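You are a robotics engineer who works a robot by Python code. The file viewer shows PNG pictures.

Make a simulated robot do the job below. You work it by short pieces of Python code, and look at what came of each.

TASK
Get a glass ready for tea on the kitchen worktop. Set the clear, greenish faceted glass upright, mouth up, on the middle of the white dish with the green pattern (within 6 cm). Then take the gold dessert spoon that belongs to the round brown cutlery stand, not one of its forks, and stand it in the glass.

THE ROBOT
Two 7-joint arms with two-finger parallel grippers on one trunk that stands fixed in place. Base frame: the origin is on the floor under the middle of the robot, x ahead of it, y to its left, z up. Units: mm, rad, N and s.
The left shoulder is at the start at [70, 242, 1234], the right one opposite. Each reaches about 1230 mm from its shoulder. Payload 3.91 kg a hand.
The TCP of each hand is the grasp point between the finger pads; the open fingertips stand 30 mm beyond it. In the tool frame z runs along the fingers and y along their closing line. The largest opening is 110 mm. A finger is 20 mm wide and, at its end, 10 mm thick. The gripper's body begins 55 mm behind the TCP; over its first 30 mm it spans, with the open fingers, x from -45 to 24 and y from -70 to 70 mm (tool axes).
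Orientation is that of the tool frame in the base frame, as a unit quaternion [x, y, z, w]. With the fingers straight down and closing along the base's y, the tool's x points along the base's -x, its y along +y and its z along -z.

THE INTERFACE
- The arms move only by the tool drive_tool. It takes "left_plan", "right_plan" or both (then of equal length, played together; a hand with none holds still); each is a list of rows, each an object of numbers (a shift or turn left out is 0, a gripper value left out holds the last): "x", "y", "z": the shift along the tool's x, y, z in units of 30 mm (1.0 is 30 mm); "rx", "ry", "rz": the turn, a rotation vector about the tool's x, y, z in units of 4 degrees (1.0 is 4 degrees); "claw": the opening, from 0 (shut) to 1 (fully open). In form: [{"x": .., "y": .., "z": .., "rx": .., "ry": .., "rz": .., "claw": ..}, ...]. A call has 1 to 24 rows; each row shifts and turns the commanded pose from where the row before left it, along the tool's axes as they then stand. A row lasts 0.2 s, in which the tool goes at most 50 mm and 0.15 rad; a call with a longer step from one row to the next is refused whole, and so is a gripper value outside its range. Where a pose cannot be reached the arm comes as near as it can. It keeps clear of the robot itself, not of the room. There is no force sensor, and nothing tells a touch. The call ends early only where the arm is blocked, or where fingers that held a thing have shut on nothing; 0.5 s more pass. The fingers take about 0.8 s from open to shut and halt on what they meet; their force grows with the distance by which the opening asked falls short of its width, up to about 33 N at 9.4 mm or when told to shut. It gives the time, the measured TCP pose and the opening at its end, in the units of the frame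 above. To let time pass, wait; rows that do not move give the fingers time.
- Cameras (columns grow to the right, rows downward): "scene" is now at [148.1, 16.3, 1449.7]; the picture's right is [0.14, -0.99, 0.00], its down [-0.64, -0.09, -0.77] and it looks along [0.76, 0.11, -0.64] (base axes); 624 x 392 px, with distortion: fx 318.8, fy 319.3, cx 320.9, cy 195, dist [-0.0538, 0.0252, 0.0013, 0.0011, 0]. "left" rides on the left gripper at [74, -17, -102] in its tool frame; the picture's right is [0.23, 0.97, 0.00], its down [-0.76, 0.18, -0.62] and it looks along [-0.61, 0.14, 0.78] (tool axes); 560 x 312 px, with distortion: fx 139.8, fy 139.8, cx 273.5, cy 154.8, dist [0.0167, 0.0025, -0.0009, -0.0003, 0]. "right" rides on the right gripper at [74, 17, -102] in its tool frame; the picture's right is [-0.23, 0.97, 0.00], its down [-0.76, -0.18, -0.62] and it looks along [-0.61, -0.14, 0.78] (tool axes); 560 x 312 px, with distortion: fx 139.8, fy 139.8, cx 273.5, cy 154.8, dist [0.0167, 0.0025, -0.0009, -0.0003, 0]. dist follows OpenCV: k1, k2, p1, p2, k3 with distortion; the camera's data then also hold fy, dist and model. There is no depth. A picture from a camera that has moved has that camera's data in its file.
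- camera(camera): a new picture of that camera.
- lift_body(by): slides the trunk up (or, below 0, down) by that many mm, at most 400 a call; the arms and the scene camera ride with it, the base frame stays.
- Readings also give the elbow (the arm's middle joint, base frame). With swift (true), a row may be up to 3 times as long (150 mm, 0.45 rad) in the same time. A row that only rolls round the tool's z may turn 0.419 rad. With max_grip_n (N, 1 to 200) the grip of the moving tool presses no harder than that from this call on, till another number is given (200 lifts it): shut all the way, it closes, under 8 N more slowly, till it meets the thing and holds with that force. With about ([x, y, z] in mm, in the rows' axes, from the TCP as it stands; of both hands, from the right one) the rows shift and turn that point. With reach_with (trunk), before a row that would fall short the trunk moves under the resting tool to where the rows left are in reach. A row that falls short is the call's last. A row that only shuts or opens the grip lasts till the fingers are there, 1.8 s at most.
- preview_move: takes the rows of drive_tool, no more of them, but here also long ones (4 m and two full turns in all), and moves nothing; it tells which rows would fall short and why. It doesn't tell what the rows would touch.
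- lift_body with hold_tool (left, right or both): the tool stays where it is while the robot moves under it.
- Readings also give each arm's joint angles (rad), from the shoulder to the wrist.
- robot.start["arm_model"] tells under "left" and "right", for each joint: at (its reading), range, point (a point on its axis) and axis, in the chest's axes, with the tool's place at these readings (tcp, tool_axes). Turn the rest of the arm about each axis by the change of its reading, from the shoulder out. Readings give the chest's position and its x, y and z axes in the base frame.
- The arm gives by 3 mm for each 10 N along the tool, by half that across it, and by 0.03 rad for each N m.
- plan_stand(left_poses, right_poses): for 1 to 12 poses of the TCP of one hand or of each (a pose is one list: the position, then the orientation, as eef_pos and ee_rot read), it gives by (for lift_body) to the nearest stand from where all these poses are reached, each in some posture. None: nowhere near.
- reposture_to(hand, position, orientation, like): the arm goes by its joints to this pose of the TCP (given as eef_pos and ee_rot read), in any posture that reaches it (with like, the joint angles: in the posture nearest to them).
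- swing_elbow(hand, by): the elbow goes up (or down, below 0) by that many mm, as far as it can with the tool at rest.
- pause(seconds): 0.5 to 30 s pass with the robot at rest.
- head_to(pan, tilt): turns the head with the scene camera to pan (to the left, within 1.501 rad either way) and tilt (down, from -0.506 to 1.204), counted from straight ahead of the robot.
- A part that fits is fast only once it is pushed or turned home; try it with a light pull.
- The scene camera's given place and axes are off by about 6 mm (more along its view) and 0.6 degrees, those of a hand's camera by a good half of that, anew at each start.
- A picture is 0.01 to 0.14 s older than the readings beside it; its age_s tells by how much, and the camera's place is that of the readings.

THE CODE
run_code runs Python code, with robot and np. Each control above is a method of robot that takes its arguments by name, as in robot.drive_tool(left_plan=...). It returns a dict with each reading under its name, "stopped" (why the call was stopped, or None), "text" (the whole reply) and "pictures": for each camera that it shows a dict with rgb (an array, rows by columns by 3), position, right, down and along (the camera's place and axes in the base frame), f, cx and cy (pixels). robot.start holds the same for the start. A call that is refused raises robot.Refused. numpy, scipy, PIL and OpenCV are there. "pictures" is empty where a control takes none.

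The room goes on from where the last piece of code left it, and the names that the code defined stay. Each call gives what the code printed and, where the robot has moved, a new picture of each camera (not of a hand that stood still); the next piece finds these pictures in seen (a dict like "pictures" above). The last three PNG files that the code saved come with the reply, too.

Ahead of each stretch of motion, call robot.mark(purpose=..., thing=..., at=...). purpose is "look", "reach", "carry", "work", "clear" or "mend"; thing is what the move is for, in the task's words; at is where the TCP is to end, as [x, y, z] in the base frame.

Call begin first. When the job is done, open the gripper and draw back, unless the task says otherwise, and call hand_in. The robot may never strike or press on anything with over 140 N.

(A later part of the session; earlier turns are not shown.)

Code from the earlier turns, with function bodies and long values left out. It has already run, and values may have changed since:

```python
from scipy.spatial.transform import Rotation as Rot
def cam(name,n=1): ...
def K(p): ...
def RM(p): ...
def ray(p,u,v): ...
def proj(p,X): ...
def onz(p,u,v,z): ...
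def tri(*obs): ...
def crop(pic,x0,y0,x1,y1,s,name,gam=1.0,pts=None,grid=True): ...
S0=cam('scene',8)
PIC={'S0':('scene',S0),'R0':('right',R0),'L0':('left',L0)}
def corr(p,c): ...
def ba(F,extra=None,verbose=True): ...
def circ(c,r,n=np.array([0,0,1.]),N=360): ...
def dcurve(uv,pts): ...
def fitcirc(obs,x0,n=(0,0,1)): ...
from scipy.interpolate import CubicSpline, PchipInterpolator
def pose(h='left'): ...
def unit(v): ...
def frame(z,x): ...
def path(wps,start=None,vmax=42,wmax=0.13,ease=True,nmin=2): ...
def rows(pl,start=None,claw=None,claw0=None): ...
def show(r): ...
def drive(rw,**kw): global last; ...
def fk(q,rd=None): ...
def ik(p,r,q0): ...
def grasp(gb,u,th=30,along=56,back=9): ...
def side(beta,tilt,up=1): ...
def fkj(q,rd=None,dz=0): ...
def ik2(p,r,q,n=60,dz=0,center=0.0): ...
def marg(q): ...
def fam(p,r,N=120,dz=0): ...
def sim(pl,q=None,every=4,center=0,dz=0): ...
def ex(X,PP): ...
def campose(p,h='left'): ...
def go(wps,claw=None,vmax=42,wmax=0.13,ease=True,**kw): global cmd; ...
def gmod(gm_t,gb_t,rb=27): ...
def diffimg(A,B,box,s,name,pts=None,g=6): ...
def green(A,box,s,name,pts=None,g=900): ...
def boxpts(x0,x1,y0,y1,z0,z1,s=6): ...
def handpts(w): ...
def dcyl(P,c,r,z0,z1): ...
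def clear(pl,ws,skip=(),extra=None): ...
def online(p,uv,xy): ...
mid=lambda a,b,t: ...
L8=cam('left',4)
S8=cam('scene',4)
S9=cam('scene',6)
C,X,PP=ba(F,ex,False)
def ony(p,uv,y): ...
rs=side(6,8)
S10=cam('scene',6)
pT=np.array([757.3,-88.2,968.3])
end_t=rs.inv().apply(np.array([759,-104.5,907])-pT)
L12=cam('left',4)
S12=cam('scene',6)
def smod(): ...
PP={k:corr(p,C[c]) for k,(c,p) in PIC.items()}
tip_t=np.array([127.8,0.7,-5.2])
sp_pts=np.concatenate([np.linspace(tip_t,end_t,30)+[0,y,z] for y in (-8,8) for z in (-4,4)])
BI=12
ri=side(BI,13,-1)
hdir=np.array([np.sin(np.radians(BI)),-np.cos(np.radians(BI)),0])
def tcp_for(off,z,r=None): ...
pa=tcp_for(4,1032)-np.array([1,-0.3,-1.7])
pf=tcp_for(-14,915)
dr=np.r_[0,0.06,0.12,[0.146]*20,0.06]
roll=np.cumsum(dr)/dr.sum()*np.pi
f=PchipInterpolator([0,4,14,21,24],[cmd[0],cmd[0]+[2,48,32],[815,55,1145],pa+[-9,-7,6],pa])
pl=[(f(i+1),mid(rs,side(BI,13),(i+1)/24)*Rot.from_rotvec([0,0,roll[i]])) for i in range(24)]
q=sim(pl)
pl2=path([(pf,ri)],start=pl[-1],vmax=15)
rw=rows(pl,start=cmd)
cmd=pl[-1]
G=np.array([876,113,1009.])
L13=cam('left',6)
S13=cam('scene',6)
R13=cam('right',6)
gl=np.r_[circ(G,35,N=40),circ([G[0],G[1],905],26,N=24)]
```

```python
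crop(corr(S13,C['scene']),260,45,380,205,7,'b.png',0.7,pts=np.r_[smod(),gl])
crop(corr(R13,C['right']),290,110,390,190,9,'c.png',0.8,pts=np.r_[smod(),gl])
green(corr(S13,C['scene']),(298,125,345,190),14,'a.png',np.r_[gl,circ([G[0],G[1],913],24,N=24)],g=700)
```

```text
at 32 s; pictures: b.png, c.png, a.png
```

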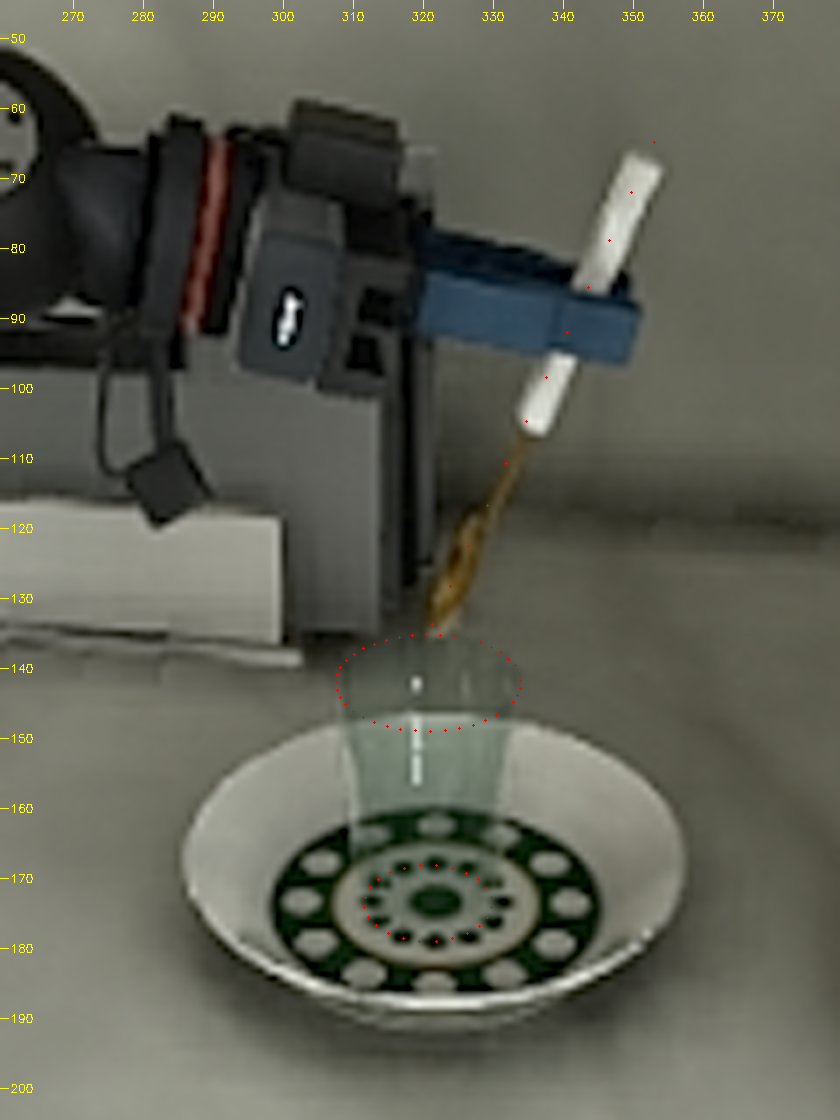

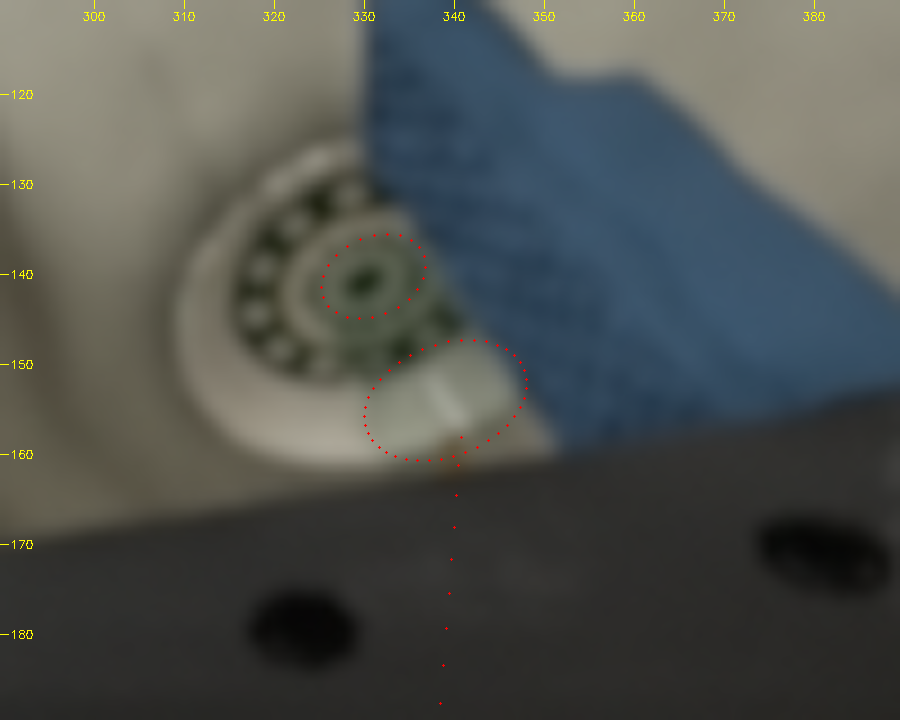

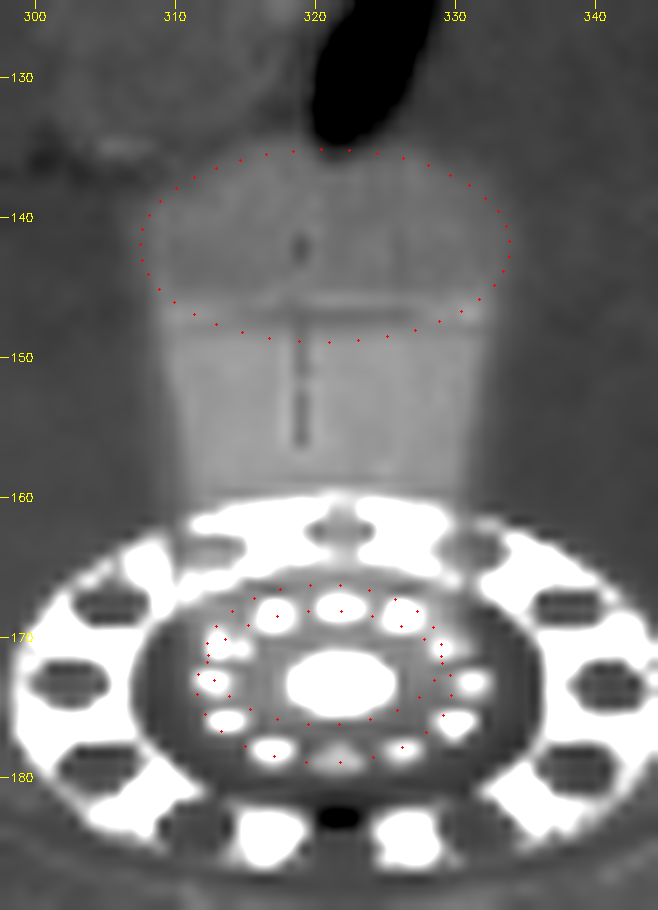

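```python
OFF=np.array([0.,0.8,-1.2])
pf=tcp_for(-14,921)-OFF;print(pf)
robot.mark(purpose='carry',thing='the gold dessert spoon',at=pf.round().tolist())
r=go([(pf,ri)],vmax=17)
L14=cam('left',6);S14=cam('scene',8);R14=cam('right',6)
print(smod()[0])
def vis(p,Xs):
    Xs=np.array(Xs);c=(Xs-p['position'])@RM(p);return Xs[(c[:,2]>5)&(np.abs(c[:,0])<2.2*c[:,2])&(np.abs(c[:,1])<1.3*c[:,2])]
Lc=corr(L14,C['left'])
crop(Lc,190,0,440,200,4,'a.png',0.6,pts=vis(Lc,np.r_[smod(),gl]))
crop(corr(S14,C['scene']),265,90,375,200,9,'b.png',0.7,pts=np.r_[smod(),gl])
crop(corr(R14,C['right']),290,110,390,190,9,'c.png',0.8,pts=np.r_[smod(),gl])
```

```text
[ 879.43516436   92.67200828 1045.5547488 ]
8 every row is in reach
stopped: None clock 34.8
left_eef_pos [879.2, 91.1, 1044.9]
left_ee_rot [0.493, 0.608, -0.391, 0.484]
left_width 13.7
left_joint angles [0.812, 0.581, -0.661, 1.613, 1.88, -0.946, -0.906]
left_elbow [427.8, 520.7, 936.7]
chest position [10.4, 0.7, 1234.6]
cmd [ 879.4   92.7 1045.6] err [-0.2 -1.6 -0.7] [-0.03  0.04  0.1 ]
[873.04629454 124.44833125 921.56958724]
at 35 s; pictures: scene, left, a.png, b.png, c.png
```

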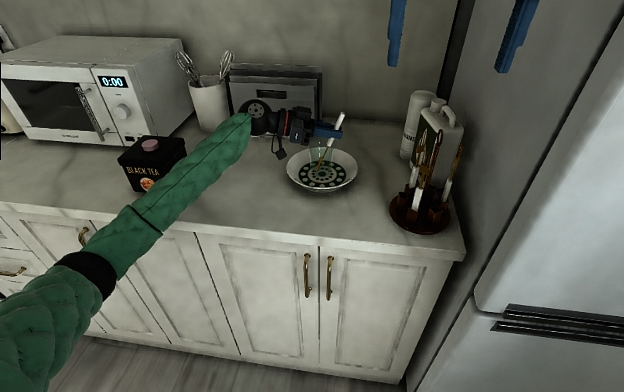

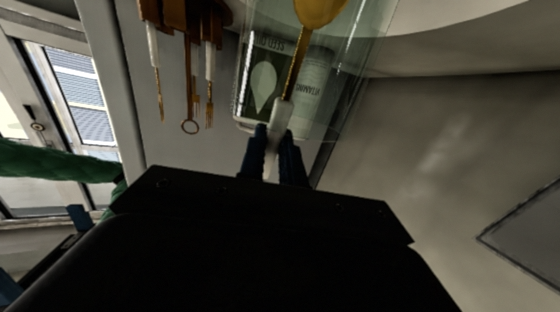

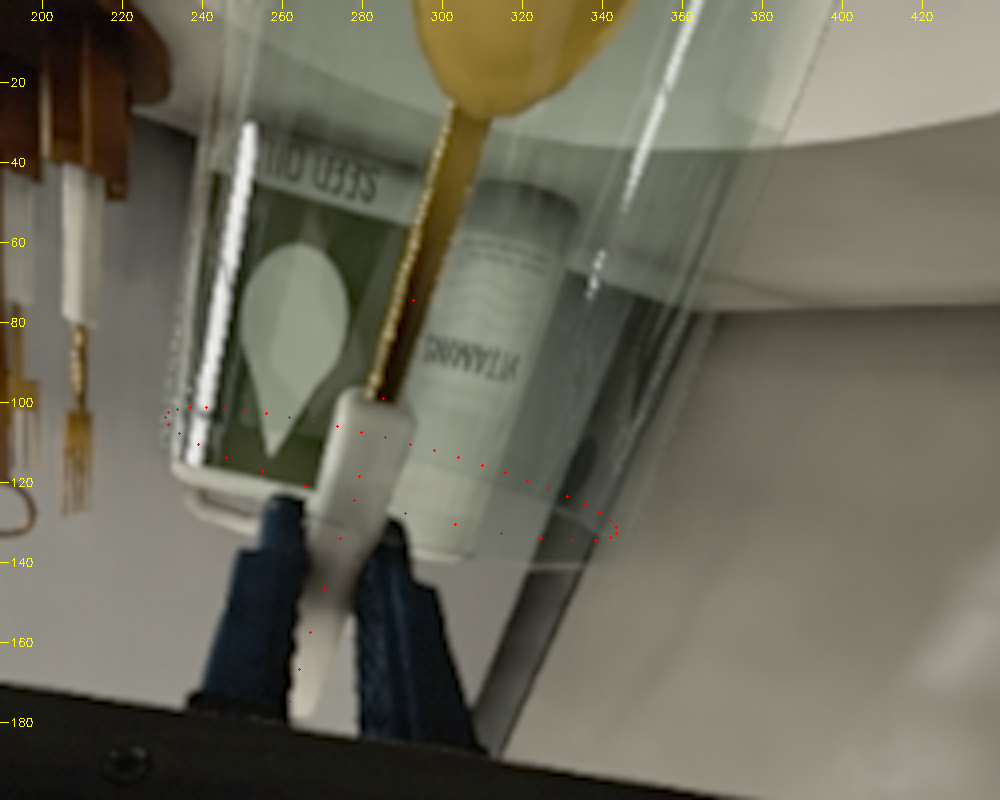

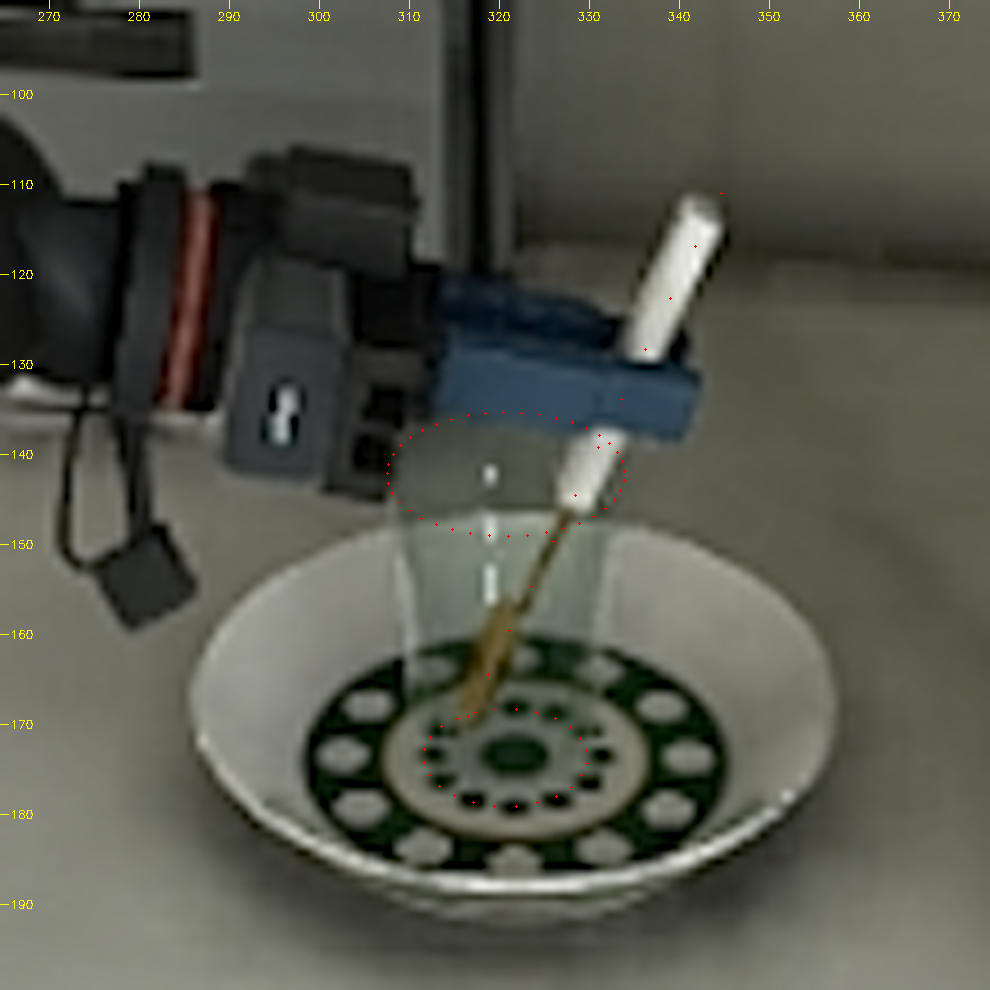

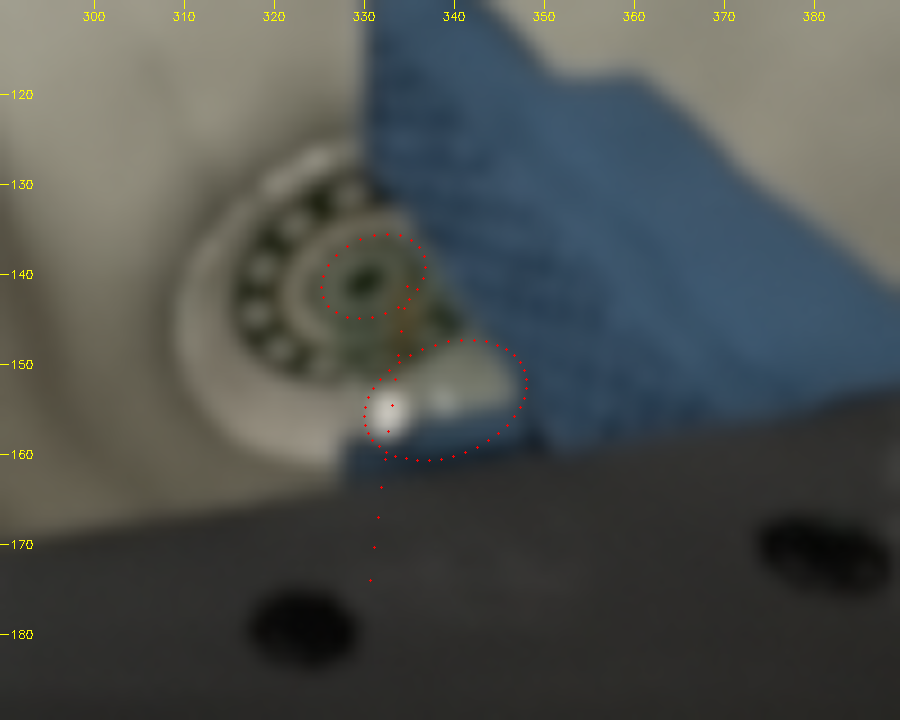

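```python
c1=(cmd[0]+[0,1.5,-5.5],cmd[1])
r=drive(rows([((cmd[0]+c1[0])/2,cmd[1]),c1],start=cmd));cmd=c1;print('err',(pose()[0]-cmd[0]).round(1))
robot.mark(purpose='clear',thing='the gold dessert spoon',at=[760,270,1160])
r=drive([{'claw':0.2},{'claw':0.5}])
L15=cam('left',4);S15=cam('scene',6);R15=cam('right',4)
Lc=corr(L15,C['left'])
crop(Lc,190,0,440,200,4,'a.png',0.6,pts=vis(Lc,gl))
crop(corr(S15,C['scene']),265,90,375,200,9,'b.png',0.7,pts=gl)
```

```text
stopped: None clock 35.6
left_eef_pos [880.3, 92.1, 1041.5]
left_ee_rot [0.494, 0.607, -0.391, 0.484]
left_width 13.7
left_joint angles [0.806, 0.579, -0.66, 1.607, 1.881, -0.948, -0.916]
left_elbow [423.9, 521.0, 933.6]
chest position [11.6, -0.4, 1233.4]
err [ 0.9 -2.1  1.4]
stopped: None clock 36.8
left_eef_pos [880.7, 92.5, 1040.0]
left_ee_rot [0.493, 0.608, -0.392, 0.484]
left_width 54.9
left_joint angles [0.805, 0.581, -0.66, 1.607, 1.881, -0.949, -0.915]
left_elbow [422.9, 522.4, 932.2]
chest position [12.0, -0.3, 1233.3]
at 37 s; pictures: scene, left, a.png, b.png
```

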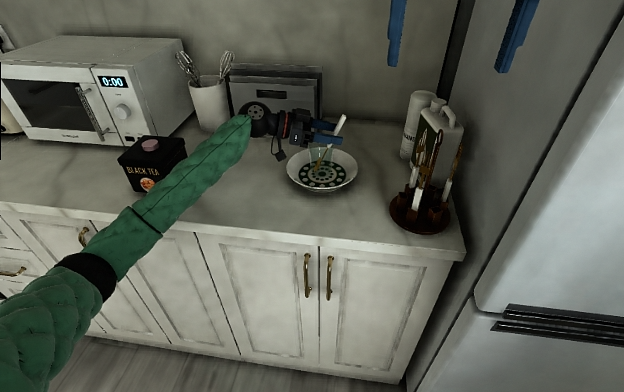

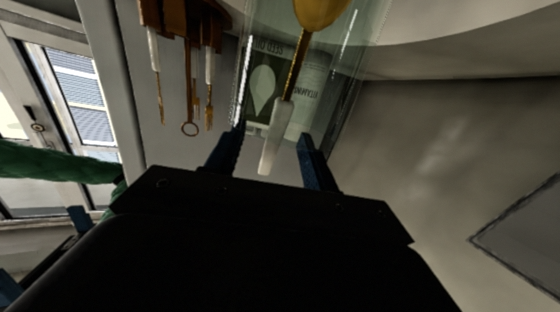

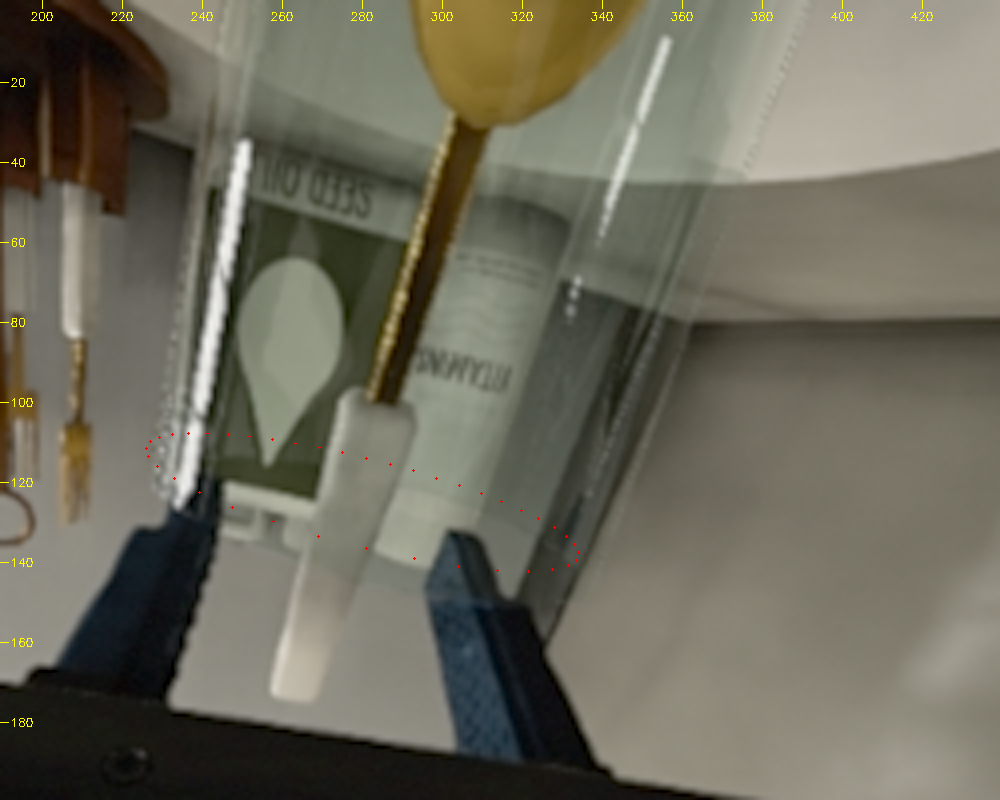

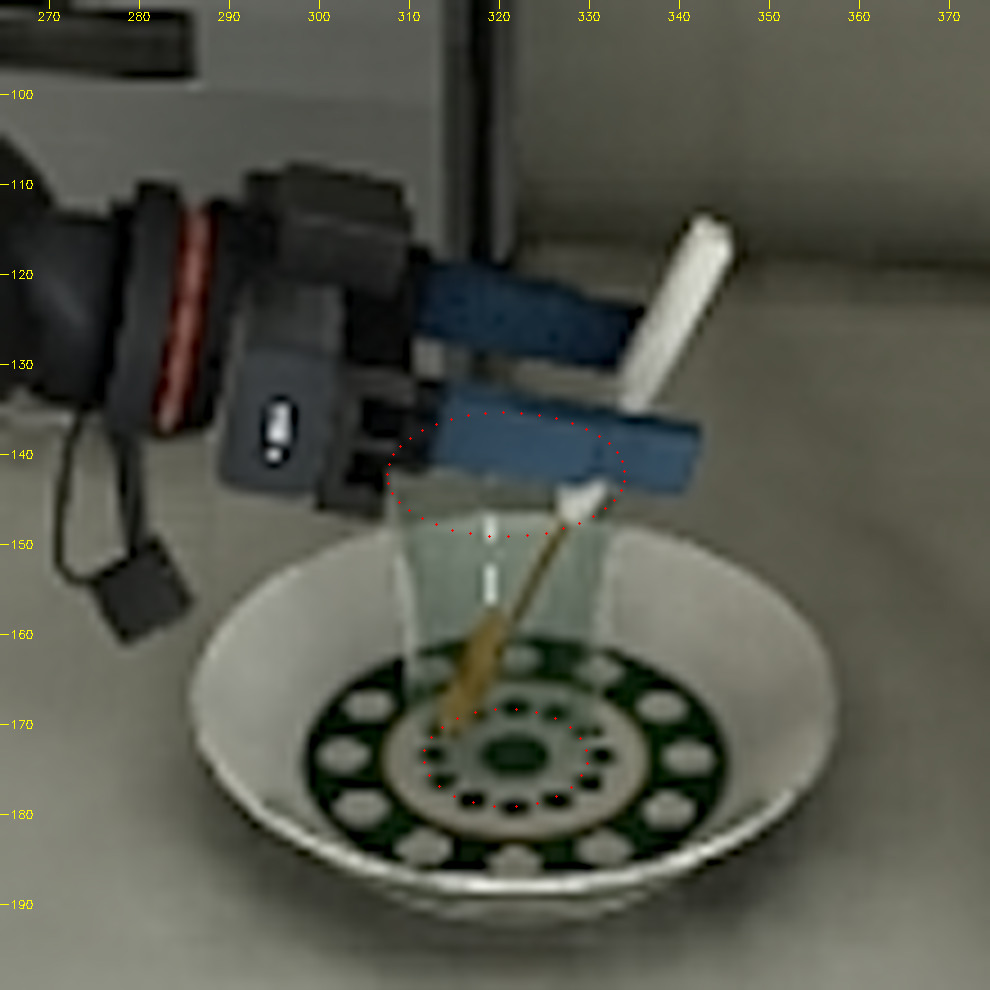

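```python
W=[(cmd[0]-ri.apply([0,0,55])+[0,0,22],ri),(np.array([825,215,1140.]),ri)]
pl=path(W,start=cmd,vmax=10);clear(pl,110,skip=('spoon',));sim(pl,every=8)
robot.mark(purpose='clear',thing='the gold dessert spoon',at=[825,215,1140])
r=go(W,claw=1.0,vmax=32)
S16=cam('scene',8);R16=cam('right',6);L16=cam('left',4)
Sc=corr(S16,C['scene'])
crop(Sc,270,95,480,245,5,'a.png',0.7)
d=dict(S0);d['rgbf']=np.stack([S9['rgbf'].mean(2),S16['rgbf'].mean(2),S16['rgbf'].mean(2)],2);crop(d,90,40,490,260,3,'b.png',0.7)
crop(corr(R16,C['right']),240,100,380,190,7,'c.png',0.8,pts=gl)
print('glass off dish centre',np.linalg.norm(G[:2]-X['dish'][:2]).round(1))
```

```text
{'glass': (23.4, 'body', 0), 'dish': (34.3, 'cam', 0), 'ffork': (198.0, 'finger', 0), 'rfork': (169.3, 'finger', 0), 'pole': (205.4, 'finger', 0), 'sbase': (184.3, 'finger', 0), 'oil': (185.5, 'finger', 0), 'top': (65.3, 'cam', 0)}
0 [ 879.   98. 1043.] [ 0.8   0.58 -0.65  1.59  1.9  -0.96 -0.93] err 0.1 elbow [428. 518. 933.] wrist [ 840.  280. 1085.]
8 [ 862.  162. 1087.] [ 0.8   0.67 -0.59  1.64  1.96 -1.01 -0.91] err 0.1 elbow [409. 560. 954.] wrist [ 824.  343. 1130.]
16 [ 828.  212. 1137.] [ 0.8   0.77 -0.53  1.73  2.02 -1.05 -0.86] err 0.1 elbow [382. 603. 976.] wrist [ 789.  393. 1179.]
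17 [ 825.  215. 1140.] [ 0.79  0.78 -0.53  1.73  2.02 -1.05 -0.85] err 0.0 elbow [381. 606. 978.] wrist [ 787.  396. 1183.]
7 every row is in reach
stopped: None clock 38.7
left_eef_pos [827.1, 215.0, 1139.2]
left_ee_rot [0.493, 0.61, -0.391, 0.482]
left_width 109.6
left_joint angles [0.799, 0.778, -0.527, 1.747, 2.012, -1.044, -0.834]
left_elbow [379.8, 607.6, 977.2]
chest position [10.3, 2.2, 1234.7]
cmd [ 825.  215. 1140.] err [ 2.1  0.  -0.8] [-0.01  0.29 -0.11]
glass off dish centre 3.4
at 39 s; pictures: scene, left, a.png, b.png, c.png
```

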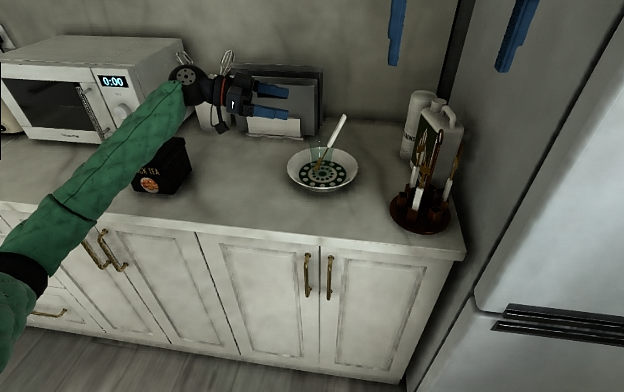

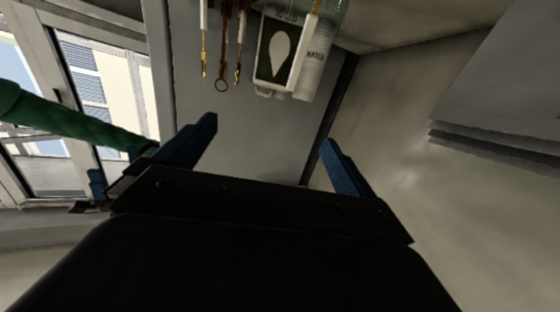

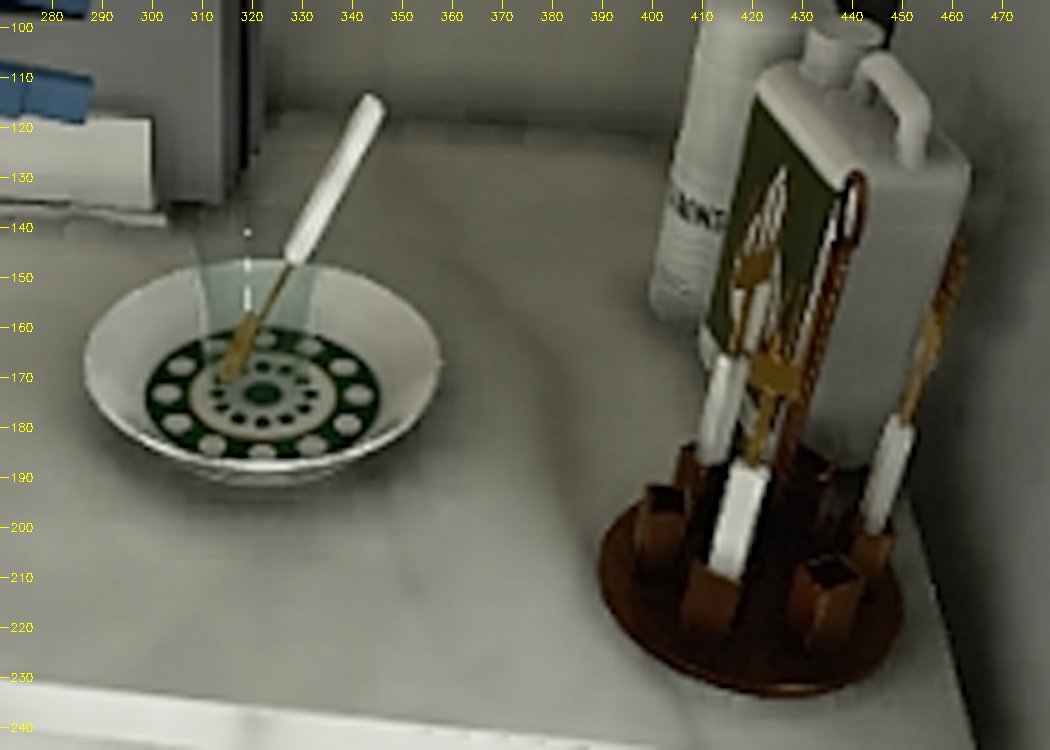

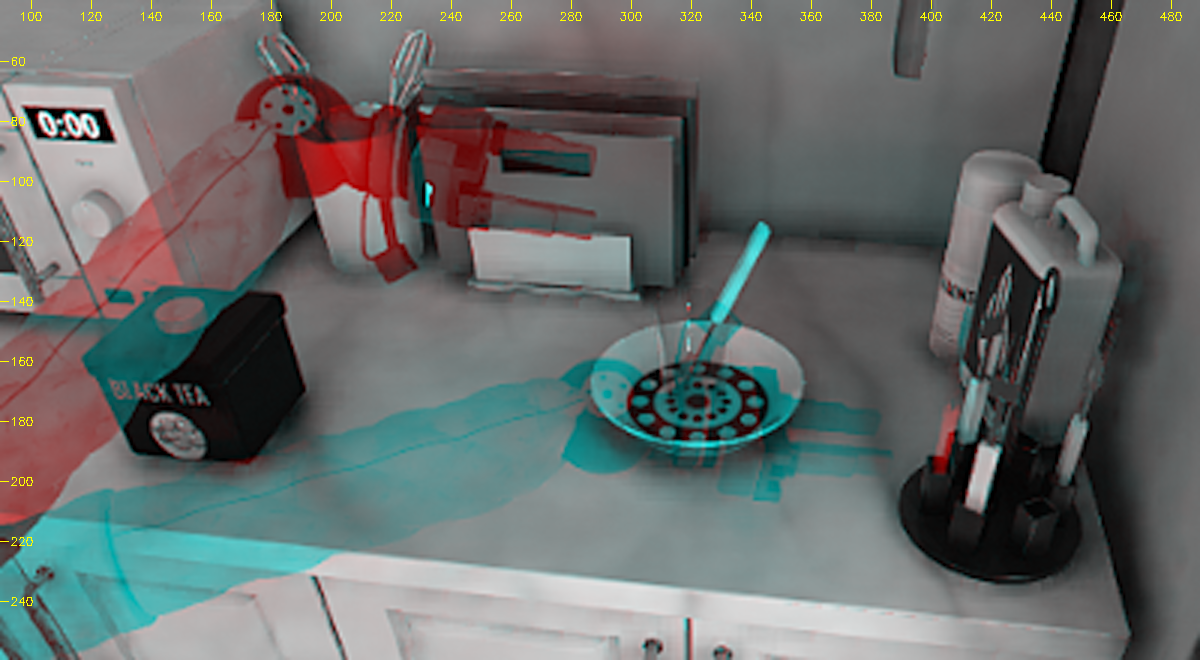

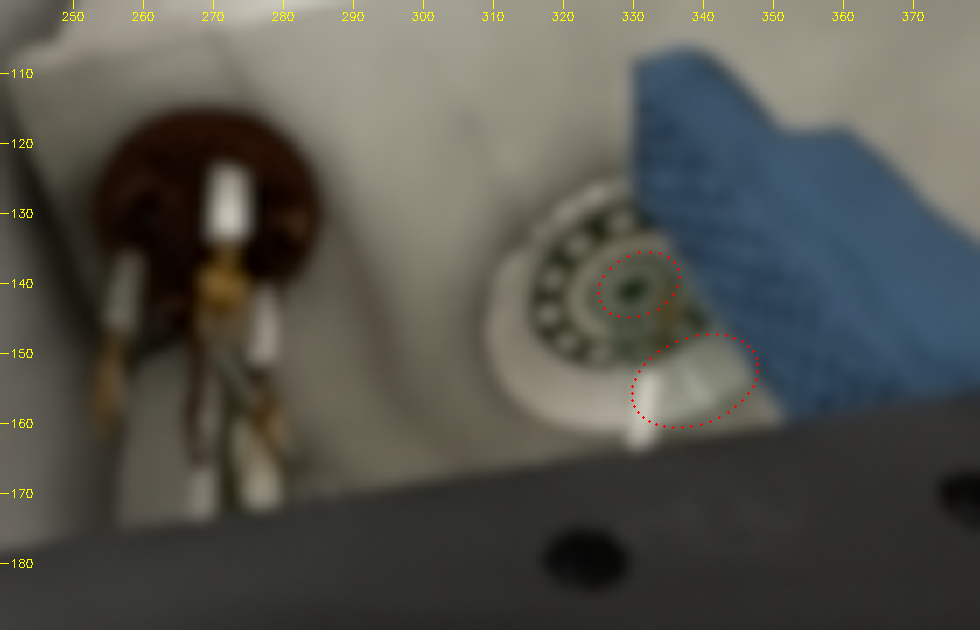

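Request:
hand_in()

```text
Handed in.
```

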